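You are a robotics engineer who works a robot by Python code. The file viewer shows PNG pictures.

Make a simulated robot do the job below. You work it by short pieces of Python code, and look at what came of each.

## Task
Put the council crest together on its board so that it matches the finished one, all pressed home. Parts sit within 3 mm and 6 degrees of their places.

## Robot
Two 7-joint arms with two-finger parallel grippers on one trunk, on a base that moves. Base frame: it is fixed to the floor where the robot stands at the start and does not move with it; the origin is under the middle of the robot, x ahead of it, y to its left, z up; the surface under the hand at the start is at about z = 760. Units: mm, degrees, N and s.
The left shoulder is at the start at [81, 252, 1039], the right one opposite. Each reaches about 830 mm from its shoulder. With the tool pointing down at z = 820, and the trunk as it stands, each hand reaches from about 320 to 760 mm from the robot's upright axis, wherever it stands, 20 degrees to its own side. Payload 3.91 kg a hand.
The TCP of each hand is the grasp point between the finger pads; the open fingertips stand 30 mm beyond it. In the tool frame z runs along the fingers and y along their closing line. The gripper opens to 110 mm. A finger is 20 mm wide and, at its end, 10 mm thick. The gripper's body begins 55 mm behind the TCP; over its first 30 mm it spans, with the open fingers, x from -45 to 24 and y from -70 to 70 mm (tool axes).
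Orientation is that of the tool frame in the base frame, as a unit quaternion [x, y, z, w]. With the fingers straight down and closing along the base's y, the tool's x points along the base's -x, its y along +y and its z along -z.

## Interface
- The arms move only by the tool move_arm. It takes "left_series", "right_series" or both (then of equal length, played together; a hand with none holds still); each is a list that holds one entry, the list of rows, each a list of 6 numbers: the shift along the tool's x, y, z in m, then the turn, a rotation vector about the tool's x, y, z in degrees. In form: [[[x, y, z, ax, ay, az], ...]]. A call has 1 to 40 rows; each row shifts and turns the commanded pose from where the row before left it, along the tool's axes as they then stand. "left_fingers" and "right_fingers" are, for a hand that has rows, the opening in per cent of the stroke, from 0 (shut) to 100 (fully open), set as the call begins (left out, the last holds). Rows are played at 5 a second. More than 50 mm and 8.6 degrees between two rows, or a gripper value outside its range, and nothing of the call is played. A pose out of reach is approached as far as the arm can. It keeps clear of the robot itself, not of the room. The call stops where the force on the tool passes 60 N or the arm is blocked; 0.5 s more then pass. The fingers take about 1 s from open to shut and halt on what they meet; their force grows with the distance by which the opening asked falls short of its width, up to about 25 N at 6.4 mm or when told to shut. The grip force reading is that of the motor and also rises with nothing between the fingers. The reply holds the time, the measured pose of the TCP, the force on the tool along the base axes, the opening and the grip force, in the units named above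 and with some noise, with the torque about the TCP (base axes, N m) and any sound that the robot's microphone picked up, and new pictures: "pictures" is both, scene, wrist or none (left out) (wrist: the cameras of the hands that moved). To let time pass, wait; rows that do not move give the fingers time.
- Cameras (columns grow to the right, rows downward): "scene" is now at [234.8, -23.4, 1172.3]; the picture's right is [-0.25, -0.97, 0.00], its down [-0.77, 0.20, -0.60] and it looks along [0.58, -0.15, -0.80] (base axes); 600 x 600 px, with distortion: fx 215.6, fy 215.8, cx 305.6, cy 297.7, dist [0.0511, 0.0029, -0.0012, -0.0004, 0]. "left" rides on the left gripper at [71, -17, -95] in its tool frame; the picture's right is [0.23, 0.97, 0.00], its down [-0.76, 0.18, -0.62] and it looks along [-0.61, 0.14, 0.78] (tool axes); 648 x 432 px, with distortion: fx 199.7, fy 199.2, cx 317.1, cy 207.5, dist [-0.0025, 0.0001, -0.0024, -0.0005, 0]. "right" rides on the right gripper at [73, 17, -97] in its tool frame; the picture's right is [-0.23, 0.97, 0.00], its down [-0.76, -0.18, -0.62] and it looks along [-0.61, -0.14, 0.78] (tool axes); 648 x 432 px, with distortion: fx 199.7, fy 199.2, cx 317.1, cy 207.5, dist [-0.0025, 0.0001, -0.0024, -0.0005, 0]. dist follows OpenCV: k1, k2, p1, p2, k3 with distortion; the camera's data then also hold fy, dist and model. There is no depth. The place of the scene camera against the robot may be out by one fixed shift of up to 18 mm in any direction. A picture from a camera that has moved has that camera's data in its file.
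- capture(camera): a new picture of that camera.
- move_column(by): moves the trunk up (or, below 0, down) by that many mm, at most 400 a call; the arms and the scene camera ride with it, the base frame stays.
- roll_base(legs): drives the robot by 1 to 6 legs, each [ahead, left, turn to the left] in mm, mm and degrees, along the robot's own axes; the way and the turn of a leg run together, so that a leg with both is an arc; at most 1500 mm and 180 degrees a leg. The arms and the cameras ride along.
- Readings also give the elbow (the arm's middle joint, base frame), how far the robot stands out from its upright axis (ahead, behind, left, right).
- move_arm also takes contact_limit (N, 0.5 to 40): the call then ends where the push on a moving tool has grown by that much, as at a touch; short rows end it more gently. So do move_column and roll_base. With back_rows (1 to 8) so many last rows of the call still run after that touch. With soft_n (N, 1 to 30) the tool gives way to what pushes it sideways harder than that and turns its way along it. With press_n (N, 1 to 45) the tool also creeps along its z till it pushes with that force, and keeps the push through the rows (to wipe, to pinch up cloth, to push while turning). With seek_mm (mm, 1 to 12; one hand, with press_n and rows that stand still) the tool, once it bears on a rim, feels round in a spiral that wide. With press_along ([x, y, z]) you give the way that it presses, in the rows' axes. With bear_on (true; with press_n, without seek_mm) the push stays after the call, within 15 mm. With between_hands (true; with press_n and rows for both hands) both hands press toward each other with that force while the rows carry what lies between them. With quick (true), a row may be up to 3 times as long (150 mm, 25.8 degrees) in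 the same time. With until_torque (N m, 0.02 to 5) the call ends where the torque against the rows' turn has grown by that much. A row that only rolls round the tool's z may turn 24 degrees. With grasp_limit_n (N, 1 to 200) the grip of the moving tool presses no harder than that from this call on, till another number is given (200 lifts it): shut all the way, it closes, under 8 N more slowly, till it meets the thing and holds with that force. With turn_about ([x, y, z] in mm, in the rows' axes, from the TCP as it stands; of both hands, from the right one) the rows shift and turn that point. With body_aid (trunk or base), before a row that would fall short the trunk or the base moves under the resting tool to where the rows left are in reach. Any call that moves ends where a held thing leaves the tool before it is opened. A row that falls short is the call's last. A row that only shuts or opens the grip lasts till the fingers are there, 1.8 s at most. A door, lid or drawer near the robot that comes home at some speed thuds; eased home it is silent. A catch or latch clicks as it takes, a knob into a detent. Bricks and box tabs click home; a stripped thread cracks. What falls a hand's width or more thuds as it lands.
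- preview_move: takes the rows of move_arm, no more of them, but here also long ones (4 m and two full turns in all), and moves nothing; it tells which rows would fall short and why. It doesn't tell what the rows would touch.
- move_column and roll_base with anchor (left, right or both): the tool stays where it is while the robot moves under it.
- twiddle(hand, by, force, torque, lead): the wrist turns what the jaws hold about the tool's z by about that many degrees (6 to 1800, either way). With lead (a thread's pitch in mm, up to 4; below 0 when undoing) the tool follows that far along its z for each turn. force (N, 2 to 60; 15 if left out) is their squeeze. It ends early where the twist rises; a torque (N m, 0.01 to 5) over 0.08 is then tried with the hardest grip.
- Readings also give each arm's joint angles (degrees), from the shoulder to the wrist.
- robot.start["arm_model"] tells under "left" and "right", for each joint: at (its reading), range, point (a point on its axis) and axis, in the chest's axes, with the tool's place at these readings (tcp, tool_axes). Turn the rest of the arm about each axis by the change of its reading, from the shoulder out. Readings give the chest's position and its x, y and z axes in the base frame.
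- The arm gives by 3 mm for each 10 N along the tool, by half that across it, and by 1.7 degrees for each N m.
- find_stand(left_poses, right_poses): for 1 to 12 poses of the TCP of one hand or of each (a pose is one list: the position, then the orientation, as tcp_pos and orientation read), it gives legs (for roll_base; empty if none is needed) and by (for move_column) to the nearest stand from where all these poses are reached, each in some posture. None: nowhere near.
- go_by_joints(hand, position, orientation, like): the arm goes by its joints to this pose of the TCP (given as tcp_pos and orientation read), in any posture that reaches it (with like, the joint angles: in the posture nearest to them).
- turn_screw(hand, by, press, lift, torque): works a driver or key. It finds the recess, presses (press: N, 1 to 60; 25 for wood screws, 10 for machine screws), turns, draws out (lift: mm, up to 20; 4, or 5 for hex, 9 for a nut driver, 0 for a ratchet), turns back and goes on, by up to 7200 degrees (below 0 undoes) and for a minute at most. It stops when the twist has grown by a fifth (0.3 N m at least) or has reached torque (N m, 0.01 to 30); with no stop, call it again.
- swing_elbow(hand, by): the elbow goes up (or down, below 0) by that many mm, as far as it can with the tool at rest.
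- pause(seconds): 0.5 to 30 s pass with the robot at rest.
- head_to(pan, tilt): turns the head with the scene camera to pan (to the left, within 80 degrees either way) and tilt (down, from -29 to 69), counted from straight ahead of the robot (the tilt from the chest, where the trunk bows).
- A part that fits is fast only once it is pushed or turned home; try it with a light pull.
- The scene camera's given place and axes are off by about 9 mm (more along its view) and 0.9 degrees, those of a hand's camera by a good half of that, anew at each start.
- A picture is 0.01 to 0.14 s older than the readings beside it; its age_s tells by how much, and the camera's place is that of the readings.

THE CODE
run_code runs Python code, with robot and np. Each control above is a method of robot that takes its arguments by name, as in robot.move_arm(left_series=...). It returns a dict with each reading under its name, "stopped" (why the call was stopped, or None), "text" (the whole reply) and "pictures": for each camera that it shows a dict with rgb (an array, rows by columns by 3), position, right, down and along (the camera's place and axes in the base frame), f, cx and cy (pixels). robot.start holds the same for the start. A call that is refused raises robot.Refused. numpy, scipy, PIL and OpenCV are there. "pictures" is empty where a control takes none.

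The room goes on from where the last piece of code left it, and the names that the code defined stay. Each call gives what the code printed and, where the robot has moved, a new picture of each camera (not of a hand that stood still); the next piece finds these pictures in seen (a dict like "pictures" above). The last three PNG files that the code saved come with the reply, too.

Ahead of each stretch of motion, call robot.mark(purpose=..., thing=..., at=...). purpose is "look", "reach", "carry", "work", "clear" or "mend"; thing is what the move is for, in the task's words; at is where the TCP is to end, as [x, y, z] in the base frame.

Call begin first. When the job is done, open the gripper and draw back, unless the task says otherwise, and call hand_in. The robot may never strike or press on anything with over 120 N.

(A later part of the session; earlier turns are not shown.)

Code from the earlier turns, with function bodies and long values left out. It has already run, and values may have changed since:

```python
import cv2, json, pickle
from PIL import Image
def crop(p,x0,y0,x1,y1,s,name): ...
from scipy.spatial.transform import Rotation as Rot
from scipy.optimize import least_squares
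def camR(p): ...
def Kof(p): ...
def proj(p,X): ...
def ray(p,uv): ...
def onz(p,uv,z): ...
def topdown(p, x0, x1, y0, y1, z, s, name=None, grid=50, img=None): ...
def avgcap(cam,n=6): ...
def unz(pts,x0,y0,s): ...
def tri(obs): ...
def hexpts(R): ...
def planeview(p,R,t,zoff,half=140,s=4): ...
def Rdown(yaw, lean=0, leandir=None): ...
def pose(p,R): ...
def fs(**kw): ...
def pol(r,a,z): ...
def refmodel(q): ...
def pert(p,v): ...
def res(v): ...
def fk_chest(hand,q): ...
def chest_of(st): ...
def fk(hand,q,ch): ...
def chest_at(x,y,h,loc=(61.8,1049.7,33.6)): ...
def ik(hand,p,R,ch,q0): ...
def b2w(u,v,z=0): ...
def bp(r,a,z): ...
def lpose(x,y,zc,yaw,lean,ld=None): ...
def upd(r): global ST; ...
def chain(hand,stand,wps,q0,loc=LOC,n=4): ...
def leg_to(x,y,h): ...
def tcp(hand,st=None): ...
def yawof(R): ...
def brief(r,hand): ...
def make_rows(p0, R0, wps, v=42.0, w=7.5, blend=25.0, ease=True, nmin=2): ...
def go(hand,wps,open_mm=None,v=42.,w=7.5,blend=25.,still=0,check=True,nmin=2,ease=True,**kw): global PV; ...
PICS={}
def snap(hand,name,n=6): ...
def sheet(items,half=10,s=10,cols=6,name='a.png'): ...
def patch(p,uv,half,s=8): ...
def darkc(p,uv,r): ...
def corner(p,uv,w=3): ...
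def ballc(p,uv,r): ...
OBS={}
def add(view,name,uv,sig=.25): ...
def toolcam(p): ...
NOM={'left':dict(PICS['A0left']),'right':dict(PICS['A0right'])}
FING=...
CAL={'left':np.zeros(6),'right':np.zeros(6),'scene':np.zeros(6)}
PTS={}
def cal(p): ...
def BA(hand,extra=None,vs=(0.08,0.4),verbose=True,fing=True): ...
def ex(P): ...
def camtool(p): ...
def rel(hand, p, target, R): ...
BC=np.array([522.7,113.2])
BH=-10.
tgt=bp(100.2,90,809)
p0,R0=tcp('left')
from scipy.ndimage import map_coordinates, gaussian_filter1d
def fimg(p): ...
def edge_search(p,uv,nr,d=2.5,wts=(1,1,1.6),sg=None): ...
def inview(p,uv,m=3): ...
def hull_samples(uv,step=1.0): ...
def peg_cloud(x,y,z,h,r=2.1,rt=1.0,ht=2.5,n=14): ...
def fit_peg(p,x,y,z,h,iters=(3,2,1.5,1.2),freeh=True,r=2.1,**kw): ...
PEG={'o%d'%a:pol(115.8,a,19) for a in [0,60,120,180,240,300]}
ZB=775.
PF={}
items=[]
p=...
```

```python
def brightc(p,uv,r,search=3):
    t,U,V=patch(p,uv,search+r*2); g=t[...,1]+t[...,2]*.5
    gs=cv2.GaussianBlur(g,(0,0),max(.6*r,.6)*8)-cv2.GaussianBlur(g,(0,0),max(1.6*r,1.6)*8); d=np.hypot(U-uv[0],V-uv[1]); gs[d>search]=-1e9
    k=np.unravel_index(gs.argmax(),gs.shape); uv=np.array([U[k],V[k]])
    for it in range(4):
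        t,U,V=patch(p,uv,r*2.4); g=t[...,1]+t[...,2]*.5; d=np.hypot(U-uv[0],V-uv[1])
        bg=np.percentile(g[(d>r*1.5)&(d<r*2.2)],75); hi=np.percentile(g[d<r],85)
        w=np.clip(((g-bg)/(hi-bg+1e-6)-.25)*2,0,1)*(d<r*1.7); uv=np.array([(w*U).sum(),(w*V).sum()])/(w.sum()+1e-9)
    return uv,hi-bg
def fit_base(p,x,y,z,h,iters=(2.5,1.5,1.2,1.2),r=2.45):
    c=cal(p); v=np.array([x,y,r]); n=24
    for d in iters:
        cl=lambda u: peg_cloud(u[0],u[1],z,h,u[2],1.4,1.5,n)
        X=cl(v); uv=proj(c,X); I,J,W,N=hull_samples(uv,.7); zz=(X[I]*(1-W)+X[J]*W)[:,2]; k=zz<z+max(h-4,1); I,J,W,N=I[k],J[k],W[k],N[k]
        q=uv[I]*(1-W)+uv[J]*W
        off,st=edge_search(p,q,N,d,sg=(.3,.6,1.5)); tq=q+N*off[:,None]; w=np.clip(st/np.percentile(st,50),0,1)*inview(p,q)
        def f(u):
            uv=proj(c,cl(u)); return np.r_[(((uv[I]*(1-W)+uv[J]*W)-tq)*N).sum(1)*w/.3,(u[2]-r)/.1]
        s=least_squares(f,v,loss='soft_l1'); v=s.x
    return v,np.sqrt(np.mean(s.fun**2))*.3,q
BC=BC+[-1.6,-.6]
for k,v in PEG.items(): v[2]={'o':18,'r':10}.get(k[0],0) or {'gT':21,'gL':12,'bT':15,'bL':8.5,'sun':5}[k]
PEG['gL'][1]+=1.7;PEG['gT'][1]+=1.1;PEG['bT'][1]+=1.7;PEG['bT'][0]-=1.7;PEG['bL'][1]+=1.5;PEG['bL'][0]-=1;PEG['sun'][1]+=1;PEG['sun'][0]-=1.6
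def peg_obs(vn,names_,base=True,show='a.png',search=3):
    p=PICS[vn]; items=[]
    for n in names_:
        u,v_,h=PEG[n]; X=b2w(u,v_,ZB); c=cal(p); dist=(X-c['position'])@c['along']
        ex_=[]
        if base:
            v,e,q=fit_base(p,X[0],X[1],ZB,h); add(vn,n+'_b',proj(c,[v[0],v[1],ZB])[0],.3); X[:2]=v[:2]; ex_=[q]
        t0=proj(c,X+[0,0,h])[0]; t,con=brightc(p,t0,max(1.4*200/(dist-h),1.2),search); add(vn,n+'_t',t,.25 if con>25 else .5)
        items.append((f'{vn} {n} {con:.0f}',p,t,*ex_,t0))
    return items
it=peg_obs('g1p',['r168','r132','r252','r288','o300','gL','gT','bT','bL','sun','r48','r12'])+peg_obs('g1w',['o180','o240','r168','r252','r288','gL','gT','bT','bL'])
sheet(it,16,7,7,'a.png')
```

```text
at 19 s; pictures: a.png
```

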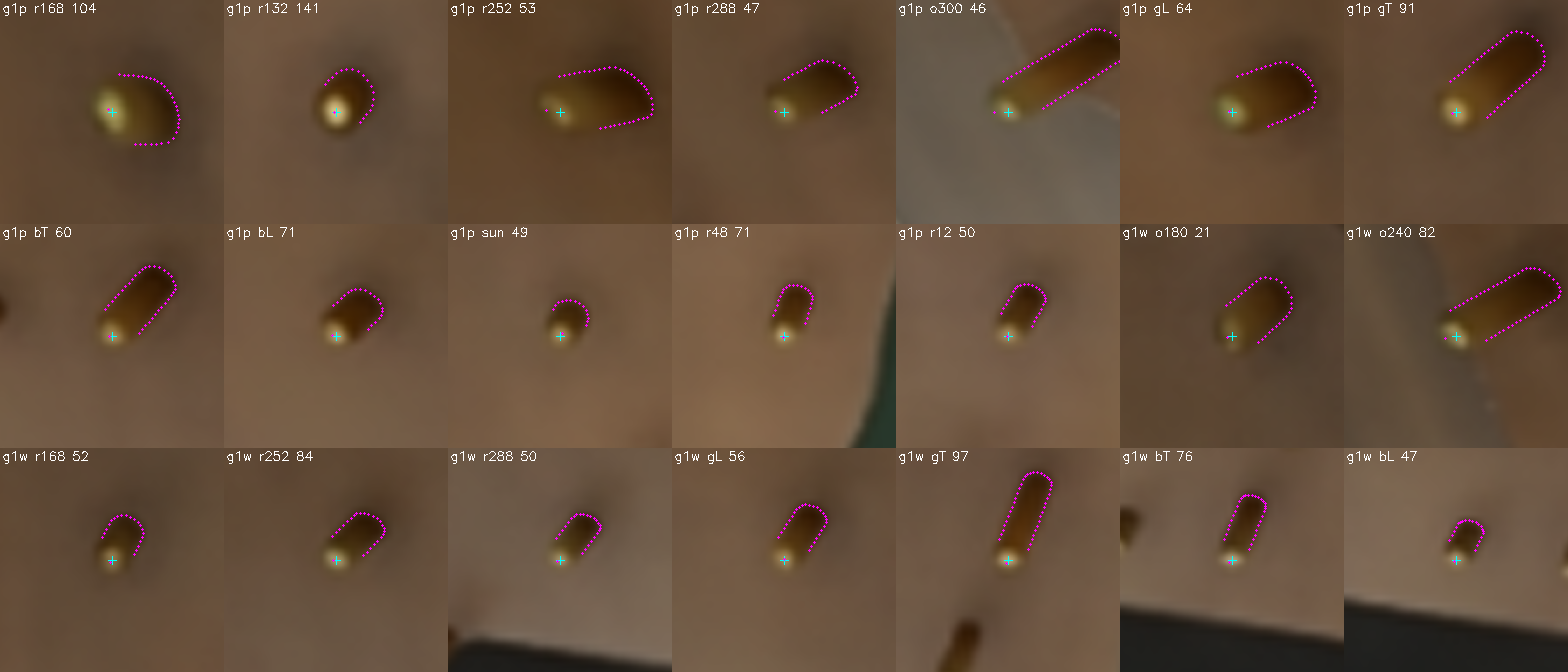

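```python
LAY=dict(R=115.8,Rr=72.6,da=42.,Rc=131.,ho=17.,hr=9.,gTu=-13.5,gTv=14.6,gTh=20,gLu=-28,gLv=-17.8,gLh=11,bTu=24.3,bTv=3.7,bTh=14.5,bLu=33.5,bLv=-19.5,bLh=8,sunu=24.4,sunv=43,sunh=5)
BP=np.array([*BC,BH,ZB])
def layout(q):
    G={'o%d'%a:pol(q['R'],a,q['ho']) for a in range(0,360,60)}
    for n,a in [('r48',90-q['da']),('r132',90+q['da']),('r168',210-q['da']),('r252',210+q['da']),('r288',330-q['da']),('r12',330+q['da'])]: G[n]=pol(q['Rr'],a,q['hr'])
    for n in ['gT','gL','bT','bL','sun']: G[n]=[q[n+'u'],q[n+'v'],q[n+'h']]
    M={}
    for n,v in G.items(): M[n+'_b']=[v[0],v[1],0]; M[n+'_t']=list(v)
    for a in range(0,360,60): M['c%d'%a]=pol(q['Rc'],a,0)
    return G,M
def toW(L,bp_):
    L=np.atleast_2d(np.array(L,float)); a=np.radians(bp_[2])
    return np.stack([bp_[0]+L[:,1]*np.cos(a)+L[:,0]*np.sin(a),bp_[1]+L[:,1]*np.sin(a)-L[:,0]*np.cos(a),bp_[3]+L[:,2]],1)
VC={}
def BA2(hand,extra=None,vs=(0.1,0.5),verbose=True,freelay=True,usev=None):
    global BP,BC,BH,ZB,PEG
    from collections import Counter
    M0=layout(LAY)[1]
    obs={k:v for k,v in OBS.items() if PICS[k[0]]['hand']==hand and (usev is None or k[0] in usev)}
    cnt=Counter(n for _,n in obs); pn=[n for n in cnt if cnt[n]>=2 and n not in M0]; mn=list(M0); alln=pn+mn
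    obs={k:v for k,v in obs.items() if k[1] in alln}
    views=sorted({v for v,_ in obs}); X0=np.array([tri([(cal(PICS[v]),uv) for (v,m),(uv,_) in obs.items() if m==n]) for n in pn]).reshape(-1,3)
    byv={v:([alln.index(m) for (w,m) in obs if w==v],np.array([uv for (w,m),(uv,_) in obs.items() if w==v]),np.array([s*(2 if m.endswith('_t') else 1) for (w,m),(_,s) in obs.items() if w==v])) for v in views}
    nv=len(views); lk=list(LAY); l0=np.array([LAY[k] for k in lk]); o1=13+len(lk); o2=o1+6*nv
    def allX(x):
        M=layout(dict(zip(lk,x[13:o1])))[1]; return np.vstack([x[o2:].reshape(-1,3),toW([M[n] for n in mn],x[9:13])])
    def f(x):
        c=x[:6];fw,fz,fo=x[6:9];V=x[o1:o2].reshape(-1,6);X=allX(x);o=[]
        for i,v in enumerate(views):
            id_,uv,sg=byv[v]; o.append(((proj(pert(PICS[v],c+V[i]),X[id_])-uv)/sg[:,None]).ravel())
        Q=np.array([[a*fw,b*(op/2+fo),fz] for (a,b,op),_ in FING[hand]]); o.append(((proj(pert(NOM[hand],c),Q)-np.array([u for _,u in FING[hand]]))/.4).ravel())
        o+= [(V/np.array([vs[0]]*3+[vs[1]]*3)).ravel(),c/np.array([.6]*3+[10]*3),[(fw-9.5)/1.5,(fz-30)/.7,fo/.7],(x[13:o1]-l0)/(3 if freelay else .02)]
        if extra: o.append(extra(dict(zip(alln,X)),dict(zip(lk,x[13:o1]))))
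        return np.concatenate(o)
    s=least_squares(f,np.r_[CAL[hand],9.5,30,0.8,BP,l0,np.zeros(6*nv),X0.ravel()],loss='soft_l1',f_scale=2,x_scale='jac')
    sd=np.sqrt(np.diag(np.linalg.pinv(s.jac.T@s.jac))); CAL[hand]=s.x[:6]; X=allX(s.x); V=s.x[o1:o2].reshape(-1,6)
    PTS.update(dict(zip(pn,X))); BP=s.x[9:13].copy(); BC=BP[:2];BH=BP[2];ZB=BP[3]; LAY.update(dict(zip(lk,s.x[13:o1]))); PEG=layout(LAY)[0]
    VC.update(dict(zip(views,V)))
    print('cal',s.x[:9].round(2),'sd',sd[:9].round(2),'rms',np.sqrt(np.mean(s.fun**2)).round(2)); print('cam in tool',pert(NOM[hand],CAL[hand])['position'].round(2))
    print('board',BP.round(2),sd[9:13].round(2)); print({k:(float(round(a,2)),float(round(b,2))) for k,a,b in zip(lk,s.x[13:o1],sd[13:o1])})
    if verbose:
        for i,v in enumerate(views):
            id_,uv,sg=byv[v]; e=proj(pert(PICS[v],s.x[:6]+V[i]),X[id_])-uv; print(v,V[i].round(2),'rms px',np.sqrt((e**2).mean()).round(2),'worst',alln[id_[np.argmax((e**2).sum(1))]],np.abs(e).max().round(2))
        print({n:x.round(1).tolist() for n,x in zip(pn,X)})
    return s
add('g1p','c120',unz((1249,362),40,0,4),.4); add('g1w','c180',unz((803,70),110,80,6),.5); add('g1w','c240',unz((66,352),110,80,6),.5); add('g1w','c120',unz((1428,622),110,80,6),.5)
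for vn,r in [('g1p',9),('g1w',7)]:
    p=PICS[vn]; add(vn,'b690L',ballc(p,proj(cal(p),PTS['b690L'])[0],r),.5)
# far views of the pegs (their middles)
for vn in ['A0left','A1left','A2left']:
    p=PICS[vn]
    for n in ['o0','o60','o120','o180','o240','o300']:
        X=toW(PEG[n],BP)[0]; uv=proj(cal(p),X)
        if inview(p,uv,6)[0] and (vn,n) not in [('A1left','o120'),('A1left','o0')]: add(vn,n+'_t',brightc(p,uv[0],1.0,1.5)[0],.3)
def ex(P,L): return np.array([(P['g1a'][2]-P[k][2])/.2 for k in ['g1b','g2a','g2b']]+[(np.linalg.norm(P[a+'a']-P[a+'b'])-L['R'])/.1 for a in ['g1','g2']])
s=BA2('left',ex)
def tcam(hand): 
    q=pert(NOM[hand],CAL[hand]); return q
p=PICS['g1c']; ua=darkc(p,(332.2,107),5); print(ua,darkc(PICS['g1w'],(332.2,107),5),darkc(PICS['g1p'],(332.2,107),5))
zt=camtool(p)[0][2]-PTS['g1a'][2]; print('hole plane tool z',zt, onz(tcam('left'),[ua,(299.6,235)],zt))
```

```text
cal [  0.15  -0.23   0.13   3.64  -3.81 -14.79   9.51  30.04   0.78] sd [0.1  0.09 0.08 0.29 0.52 1.01 0.16 0.7  0.25] rms 0.43
cam in tool [  83.4   -16.02 -104.49]
board [522.2  113.17  -9.61 776.69] [0.46 0.51 0.12 1.09]
{'R': (115.96, 0.27), 'Rr': (73.0, 0.22), 'da': (41.99, 0.06), 'Rc': (131.1, 0.41), 'ho': (16.53, 0.4), 'hr': (9.15, 0.28), 'gTu': (-13.94, 0.24), 'gTv': (13.9, 0.2), 'gTh': (20.07, 0.61), 'gLu': (-27.96, 0.22), 'gLv': (-18.07, 0.2), 'gLh': (11.69, 0.55), 'bTu': (24.11, 0.31), 'bTv': (2.83, 0.22), 'bTh': (14.41, 0.6), 'bLu': (33.01, 0.32), 'bLv': (-20.16, 0.24), 'bLh': (7.9, 0.59), 'sunu': (24.17, 0.37), 'sunv': (41.89, 0.29), 'sunh': (5.69, 0.94)}
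A0left [-0.04 -0.08 -0.02  0.16 -0.16  0.03] rms px 0.13 worst o60_t 0.37
A1left [ 0.07 -0.02 -0.01  0.05  0.13  0.11] rms px 0.23 worst o180_t 0.54
A2left [ 0.07  0.05 -0.   -0.08  0.15  0.  ] rms px 0.12 worst o120_t 0.45
g1c [ 0.02  0.01 -0.01 -0.05  0.15  0.07] rms px 0.0 worst g2b 0.01
g1d [-0.02  0.03  0.03  0.48 -0.32  0.49] rms px 0.03 worst g2b 0.05
g1h [-0.    0.    0.07 -0.36  0.12 -0.38] rms px 0.06 worst bNear 0.14
g1p [-0.01  0.    0.01 -0.22  0.17  0.19] rms px 0.25 worst r252_t 0.92
g1w [-0.05 -0.01  0.    0.03  0.   -0.29] rms px 0.26 worst c240 1.1
{'g1a': [645.6, 568.2, 763.6], 'g1b': [626.3, 453.9, 763.5], 'g2a': [683.4, 549.6, 763.7], 'g2b': [797.7, 530.3, 763.7], 'bNear': [483.3, 411.0, 762.3], 'b895': [899.6, 503.9, 762.4], 'pNL': [877.9, 361.3, 765.9], 'pFL': [1024.2, 341.2, 766.3], 'b690L': [684.3, 140.8, 761.5], 'b690R': [687.6, -19.6, 761.1], 'pNR': [849.8, 152.4, 765.7]}
[332.04479315 107.34473001] [332.17005583 107.85021525] [332.12644958 107.71542374]
hole plane tool z 29.681663349679525 [[ 57.67274189  -0.24406292  29.68166335]
 [-58.27017654   0.44663297  29.68166335]]
at 19 s; pictures: none, as the robot has not moved
```

```python
def toolview(p,z,x0=-75,x1=75,y0=-25,y1=25,s=9,grid=10,marks=None,pitch=0):
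    # image: left->right = tool x from +x to -x ; down = tool +y
    c=tcam(p['hand']); W=int((x1-x0)*s);H=int((y1-y0)*s); xs=x1-(np.arange(W)+.5)/s; ys=y1-(np.arange(H)+.5)/s
    X,Y=np.meshgrid(xs,ys); uv=proj(c,np.stack([X.ravel(),Y.ravel(),z+X.ravel()*np.tan(np.radians(pitch))],1)).reshape(H,W,2).astype(np.float32)
    im=cv2.remap(p['rgb'],uv[...,0],uv[...,1],cv2.INTER_CUBIC)
    for x in np.arange(np.ceil(x0/grid)*grid,x1,grid):
        for y in np.arange(np.ceil(y0/grid)*grid,y1,grid): cv2.drawMarker(im,(int((x1-x)*s),int((y1-y)*s)),(0,255,255),cv2.MARKER_CROSS,5,1)
        cv2.putText(im,str(int(x)),(int((x1-x)*s)-8,10),cv2.FONT_HERSHEY_SIMPLEX,.35,(0,255,255),1)
    if marks is not None:
        for m in np.atleast_2d(marks): cv2.circle(im,(int((x1-m[0])*s),int((y1-m[1])*s)),1,(255,0,255),-1)
    return im
Image.fromarray(np.vstack([toolview(PICS[n],29.7,y0=-18,y1=18) for n in ['g1d','g1c','g1w','g1p']])).save('a.png')
crop(PICS['g1d'],365,115,550,195,8,'b.png')
```

```text
at 19 s; pictures: a.png, b.png
```

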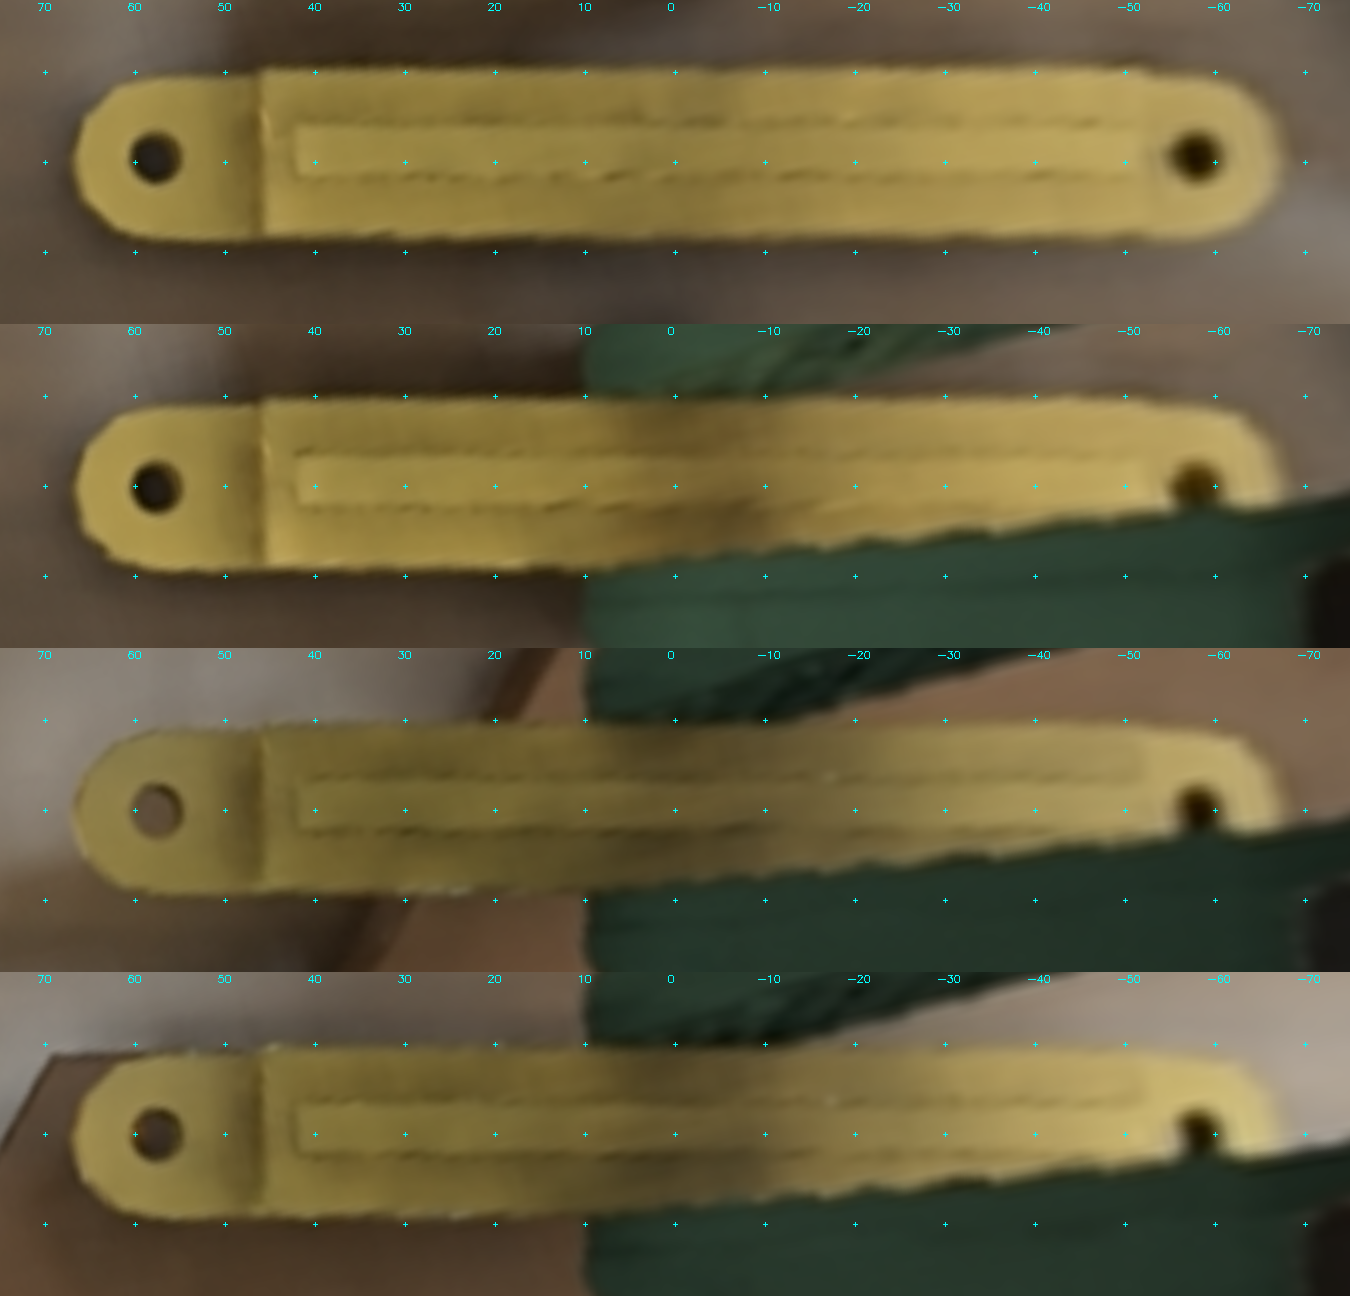

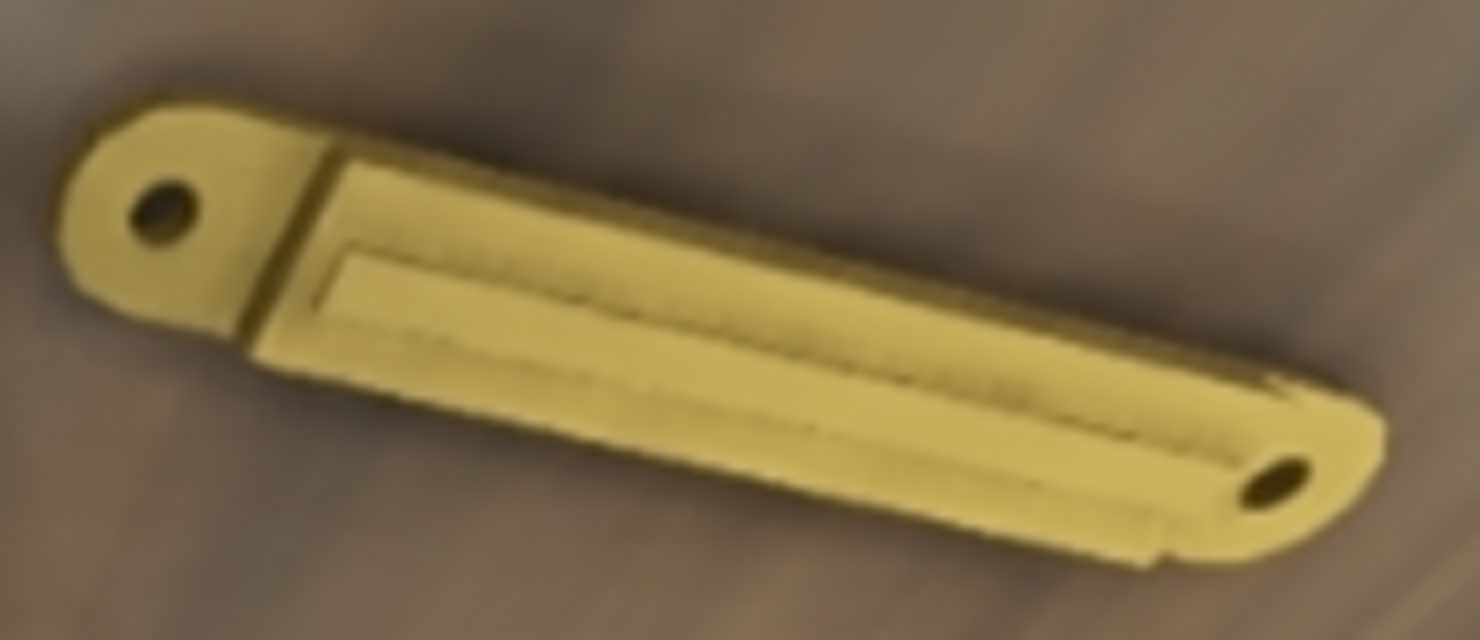

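```python
def truetool(vn):
    p=PICS[vn]; c=pert(p,CAL[p['hand']]+VC.get(vn,np.zeros(6))); n=tcam(p['hand']); Rt=camR(c).T@camR(n); return c['position']-Rt@n['position'],Rot.from_matrix(Rt)
def relv(vn,target,R):
    pc,Rc=truetool(vn); pr,Rr=tcp(PICS[vn]['hand']); D=Rr*Rc.inv(); return (pr+D.apply(np.array(target)-pc),D*R)
print(truetool('g1p')[0],yawof(truetool('g1p')[1]),truetool('g1p')[1].as_matrix()[:,2])
mid=toW([0,LAY['R']*np.cos(np.pi/6),0],BP)[0]; Rt=Rdown(BH-90); pt=mid-Rt.apply([-.3,0,34.3]); print(pt)
r=go('left',[relv('g1p',pt+[0,0,24],Rt),relv('g1p',pt+[0,0,-1],Rt)],v=5,blend=4,contact_limit=7)
p=snap('left','g1i'); print(camtool(p)[0]); crop(p,160,0,560,290,3,'a.png')
```

```text
[618.05861266  97.95809321 845.48642447] -99.93963064956695 [ 0.0044125  -0.00153835 -0.99998908]
[621.26388129  96.70417165 810.99461461]
t=20.9 left p=[620.2  96.  812.3] yaw=-99.98 z=[-0.007 -0.001 -1.   ] F=[0.4, 0.6, 2.0] M=[-0.14, 0.02, 0.0] open=17.0 gf=25.4 q=[104.0, 12.2, -96.0, 84.1, 78.7, -80.3, -16.8] el=[557.9, 392.8, 1059.5] base=[129.3, 169.8, -9.6] chest=[173.2, 160.6, 1144.8] stopped=None
   >> left joints allow a turn about the tool's z of: [150.0, -190.0]
[620.9015516   97.54409612 812.08216516]
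at 21 s; pictures: scene, left, a.png
```

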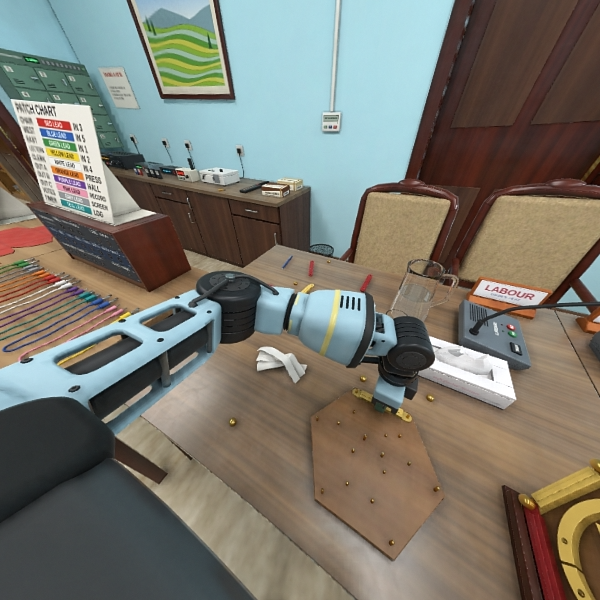

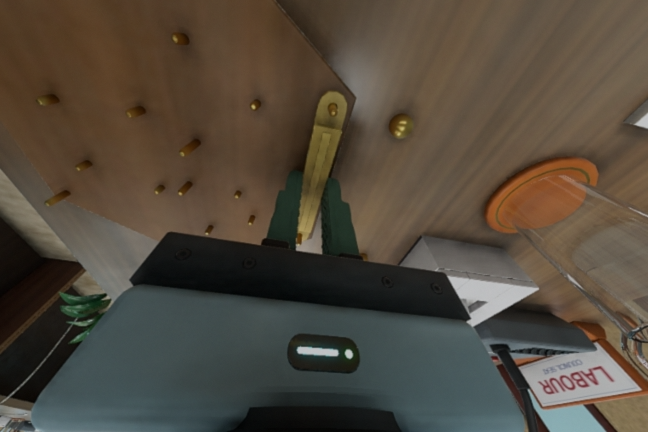

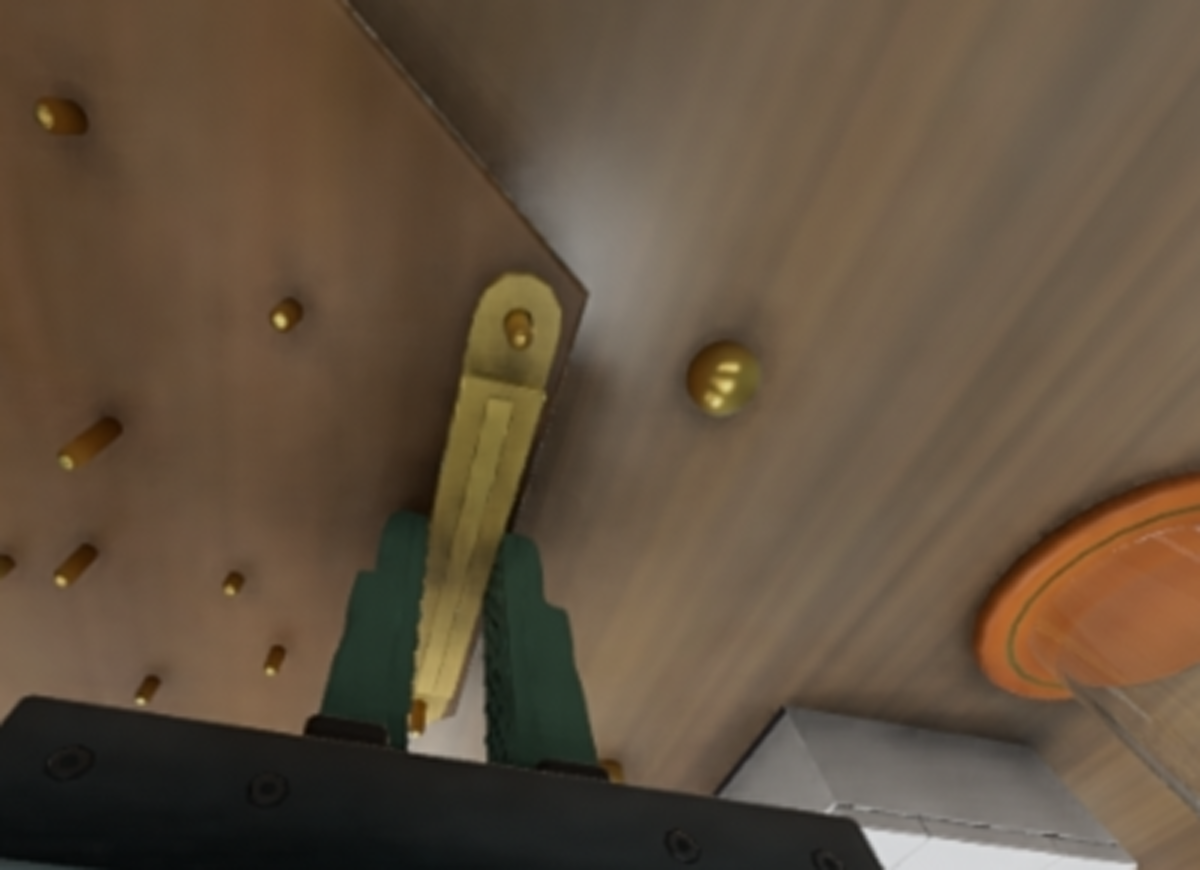

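```python
robot.mark(purpose='work',thing='press the first gold bar home',at=[621,96.7,811])
r=upd(robot.move_arm(left_series=[[[0]*6]*7],press_n=18)); brief(r,'left')
p=snap('left','g1j'); print(camtool(p)[0]); Image.fromarray(np.vstack([toolview(PICS[n],29.7,y0=-18,y1=18) for n in ['g1p','g1i','g1j']])).save('a.png')
```

```text
t=22.5 left p=[622.   95.3 811.6] yaw=-99.82 z=[-0.004  0.002 -1.   ] F=[-1.3, 3.1, 16.4] M=[0.07, 0.06, 0.01] open=17.0 gf=25.0 q=[103.9, 12.0, -95.9, 83.7, 78.5, -80.4, -16.9] el=[557.8, 391.1, 1057.9] base=[129.3, 169.8, -9.6] chest=[173.0, 160.4, 1144.7] stopped=None
   >> left joints allow a turn about the tool's z of: [150.0, -210.0]
[620.45348329  96.99389899 810.90645191]
at 23 s; pictures: scene, a.png
```

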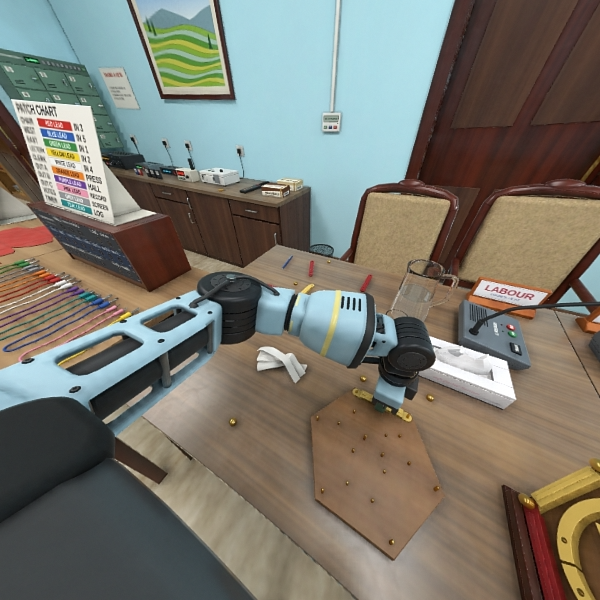

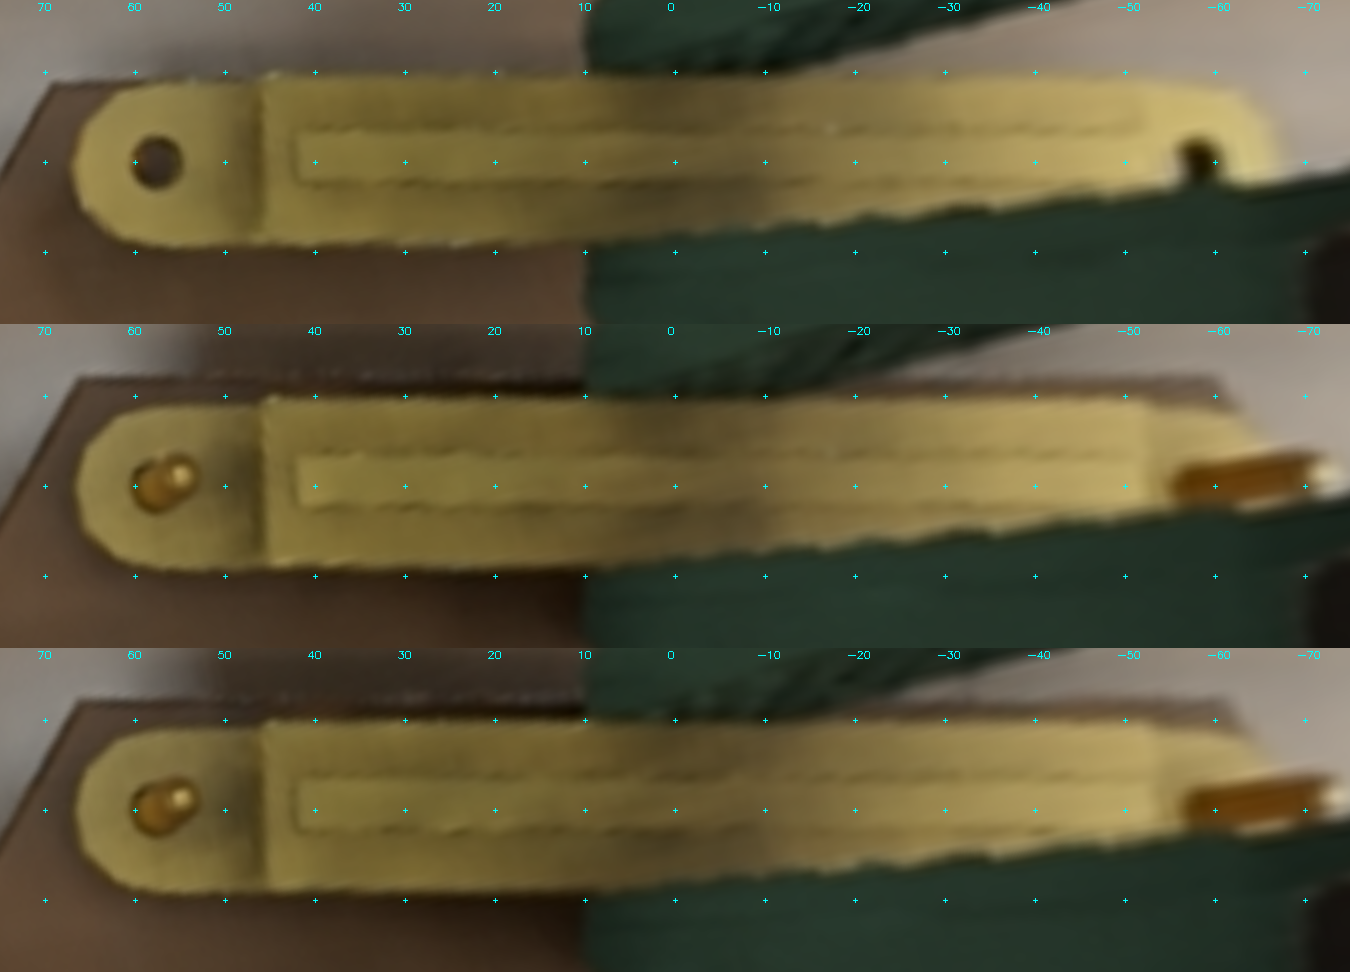

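```python
robot.mark(purpose='work',thing='light pull on the first gold bar',at=[621,96.7,813])
r=upd(robot.move_arm(left_series=[[[0,0,-.001,0,0,0]]*3+[[0]*6]*2])); brief(r,'left')
p=snap('left','g1k'); print(camtool(p)[0]); Image.fromarray(np.vstack([toolview(PICS[n],29.7,y0=-18,y1=18) for n in ['g1i','g1j','g1k']])).save('a.png')
```

```text
t=23.6 left p=[622.1  95.3 811.6] yaw=-99.82 z=[-0.004  0.002 -1.   ] F=[-0.9, 1.8, 9.5] M=[0.01, 0.02, 0.02] open=16.9 gf=25.1 q=[103.8, 12.0, -95.8, 83.8, 78.4, -80.5, -16.9] el=[556.1, 394.4, 1059.6] base=[129.3, 169.8, -9.6] chest=[173.3, 160.3, 1144.7] stopped=None
   >> left joints allow a turn about the tool's z of: [150.0, -210.0]
[620.4027119   96.89870633 810.9007237 ]
at 24 s; pictures: scene, a.png
```

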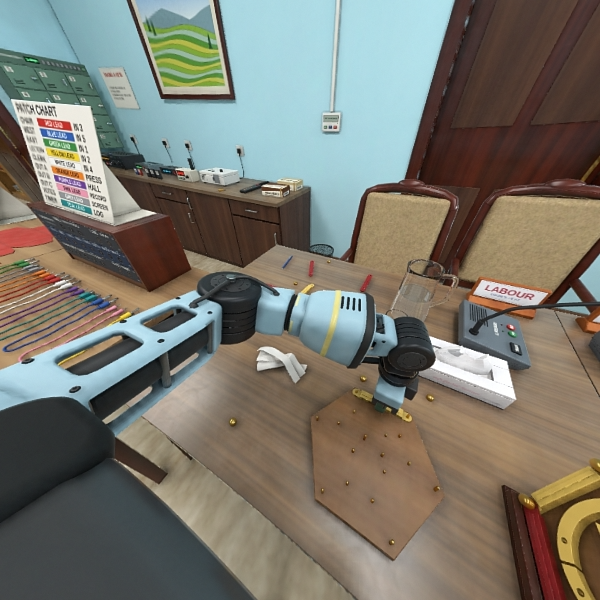

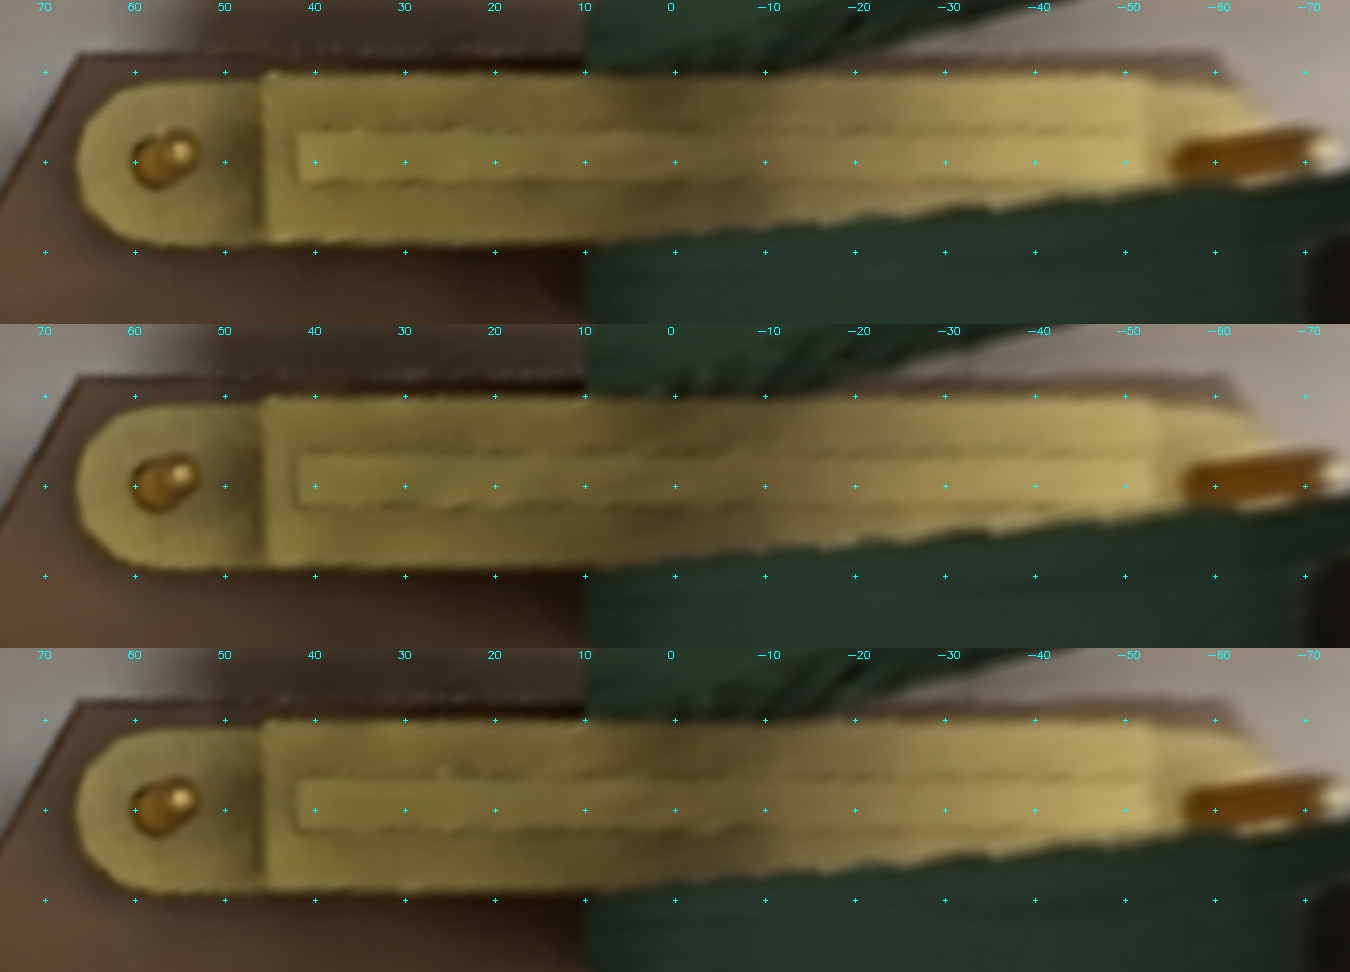

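```python
r=upd(robot.move_arm(left_series=[[[0,0,-.002,0,0,0]]*3+[[0]*6]*2])); brief(r,'left')
p=snap('left','g1l'); print(camtool(p)[0]); Image.fromarray(np.vstack([toolview(PICS[n],29.7,y0=-18,y1=18) for n in ['g1i','g1k','g1l']])).save('a.png')
```

```text
t=24.7 left p=[621.4  95.7 812.9] yaw=-99.98 z=[-0.007  0.005 -1.   ] F=[0.3, -0.3, 0.3] M=[0.02, 0.01, -0.02] open=16.9 gf=25.4 q=[103.9, 12.1, -95.7, 84.0, 78.5, -80.7, -16.8] el=[554.5, 392.6, 1057.3] base=[129.3, 169.7, -9.6] chest=[173.3, 159.8, 1146.0] stopped=None
   >> left joints allow a turn about the tool's z of: [150.0, -210.0]
[621.03871601  96.65701512 812.15401424]
at 25 s; pictures: scene, a.png
```

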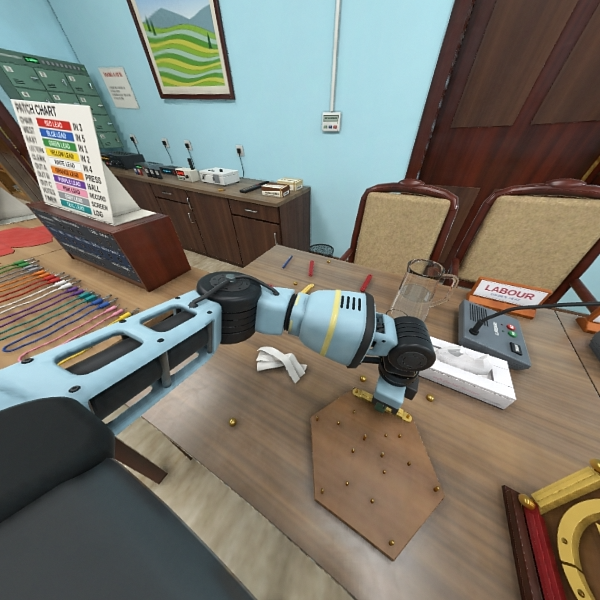

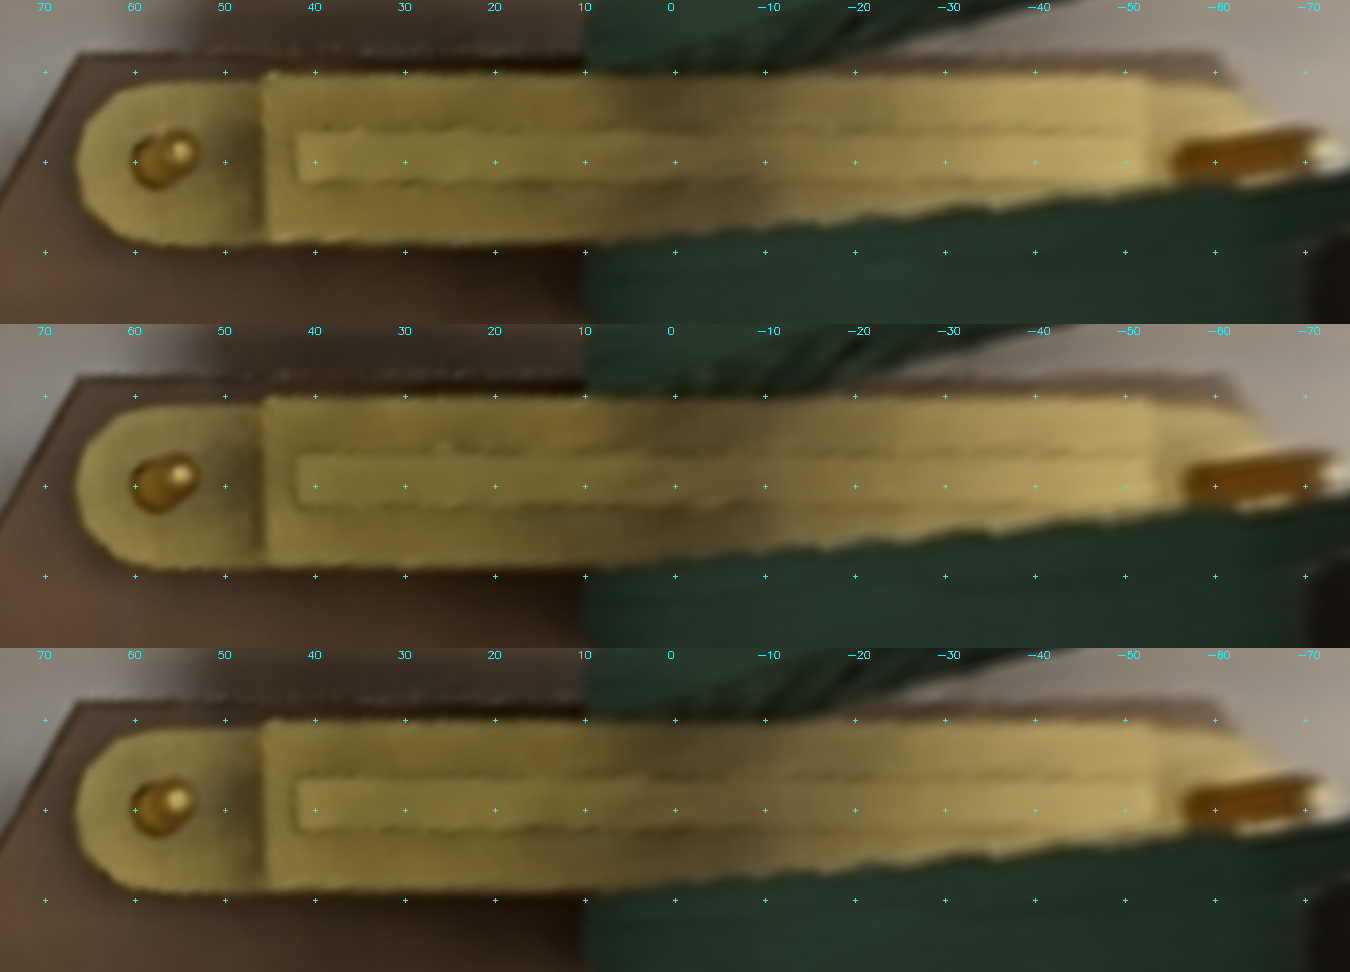

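```python
robot.mark(purpose='mend',thing='first gold bar, which did not hold',at=[621,96.7,826])
r=upd(robot.move_arm(left_series=[[[0,0,-.002,0,0,0]]*7],contact_limit=2)); brief(r,'left')
p=snap('left','g1m'); print(camtool(p)[0]); Image.fromarray(np.vstack([toolview(PICS[n],29.7,y0=-18,y1=18) for n in ['g1k','g1l','g1m']])).save('a.png')
```

```text
t=26.5 left p=[620.9  96.1 826.9] yaw=-99.98 z=[-0.007  0.002 -1.   ] F=[-0.8, 0.5, -0.1] M=[-0.01, -0.01, 0.0] open=16.9 gf=24.9 q=[105.0, 12.4, -94.7, 85.1, 79.3, -82.1, -16.4] el=[560.5, 392.1, 1064.0] base=[129.3, 169.8, -9.6] chest=[173.3, 159.8, 1146.0] stopped=None
   >> left joints allow a turn about the tool's z of: [150.0, -190.0]
[620.54022937  96.42266825 827.57608676]
at 27 s; pictures: scene, left, a.png
```

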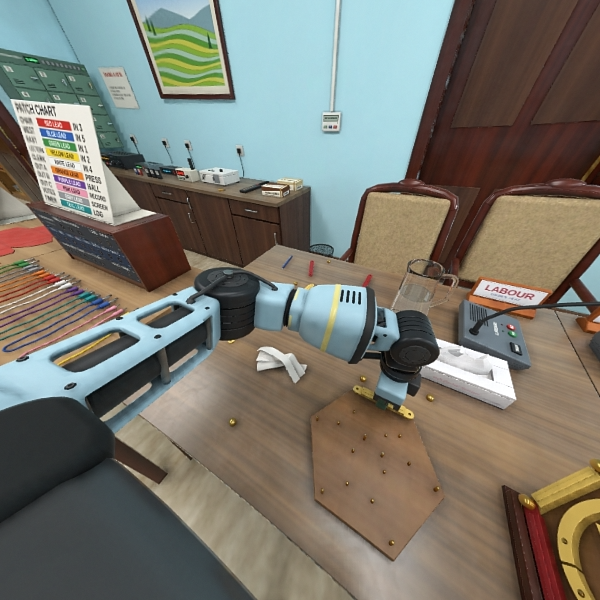

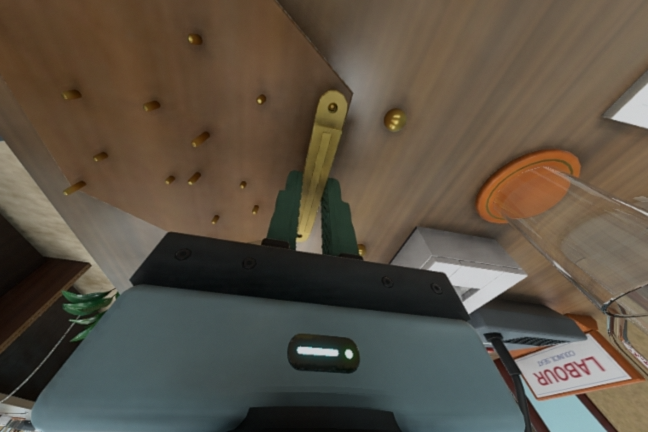

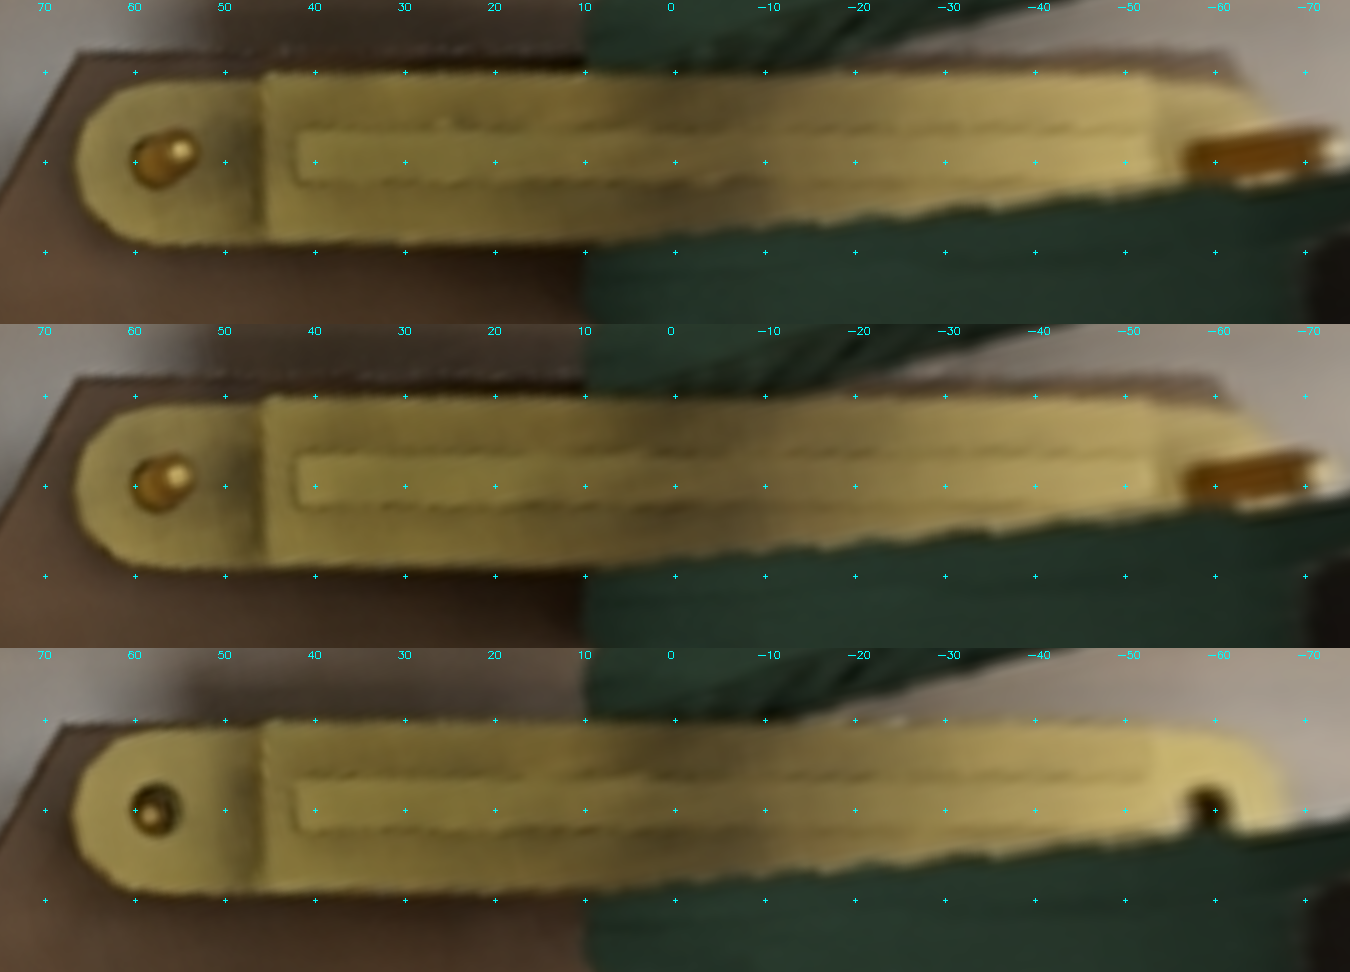

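```python
robot.mark(purpose='work',thing='press the first gold bar home',at=[621,96.7,811])
r=upd(robot.move_arm(left_series=[[[0,0,.003,0,0,0]]*5],contact_limit=6)); brief(r,'left')
r=upd(robot.move_arm(left_series=[[[0]*6]*8],press_n=36)); brief(r,'left')
p=snap('left','g1n'); print(camtool(p)[0]); Image.fromarray(np.vstack([toolview(PICS[n],29.7,y0=-18,y1=18) for n in ['g1i','g1k','g1n']])).save('a.png')
```

```text
t=27.9 left p=[622.1  94.9 811.2] yaw=-99.98 z=[-0.007  0.005 -1.   ] F=[-0.1, -0.1, -1.0] M=[0.0, 0.03, 0.01] open=16.9 gf=25.2 q=[103.5, 12.1, -95.4, 83.9, 78.1, -80.9, -16.9] el=[555.6, 393.0, 1056.9] base=[129.3, 169.8, -9.6] chest=[173.3, 159.8, 1146.0] stopped=None
   >> left joints allow a turn about the tool's z of: [150.0, -210.0]
t=29.7 left p=[622.2  95.6 807.7] yaw=-99.82 z=[ 0.  0. -1.] F=[-2.1, 6.5, 33.5] M=[0.06, 0.3, -0.03] open=16.7 gf=25.1 q=[102.9, 11.9, -95.3, 83.2, 77.4, -80.6, -17.3] el=[556.7, 388.9, 1053.9] base=[129.2, 169.8, -9.6] chest=[171.4, 160.7, 1145.0] stopped=None
   >> left joints allow a turn about the tool's z of: [150.0, -220.0]
[620.88719981  95.98097323 806.99644102]
at 30 s; pictures: scene, left, a.png
```

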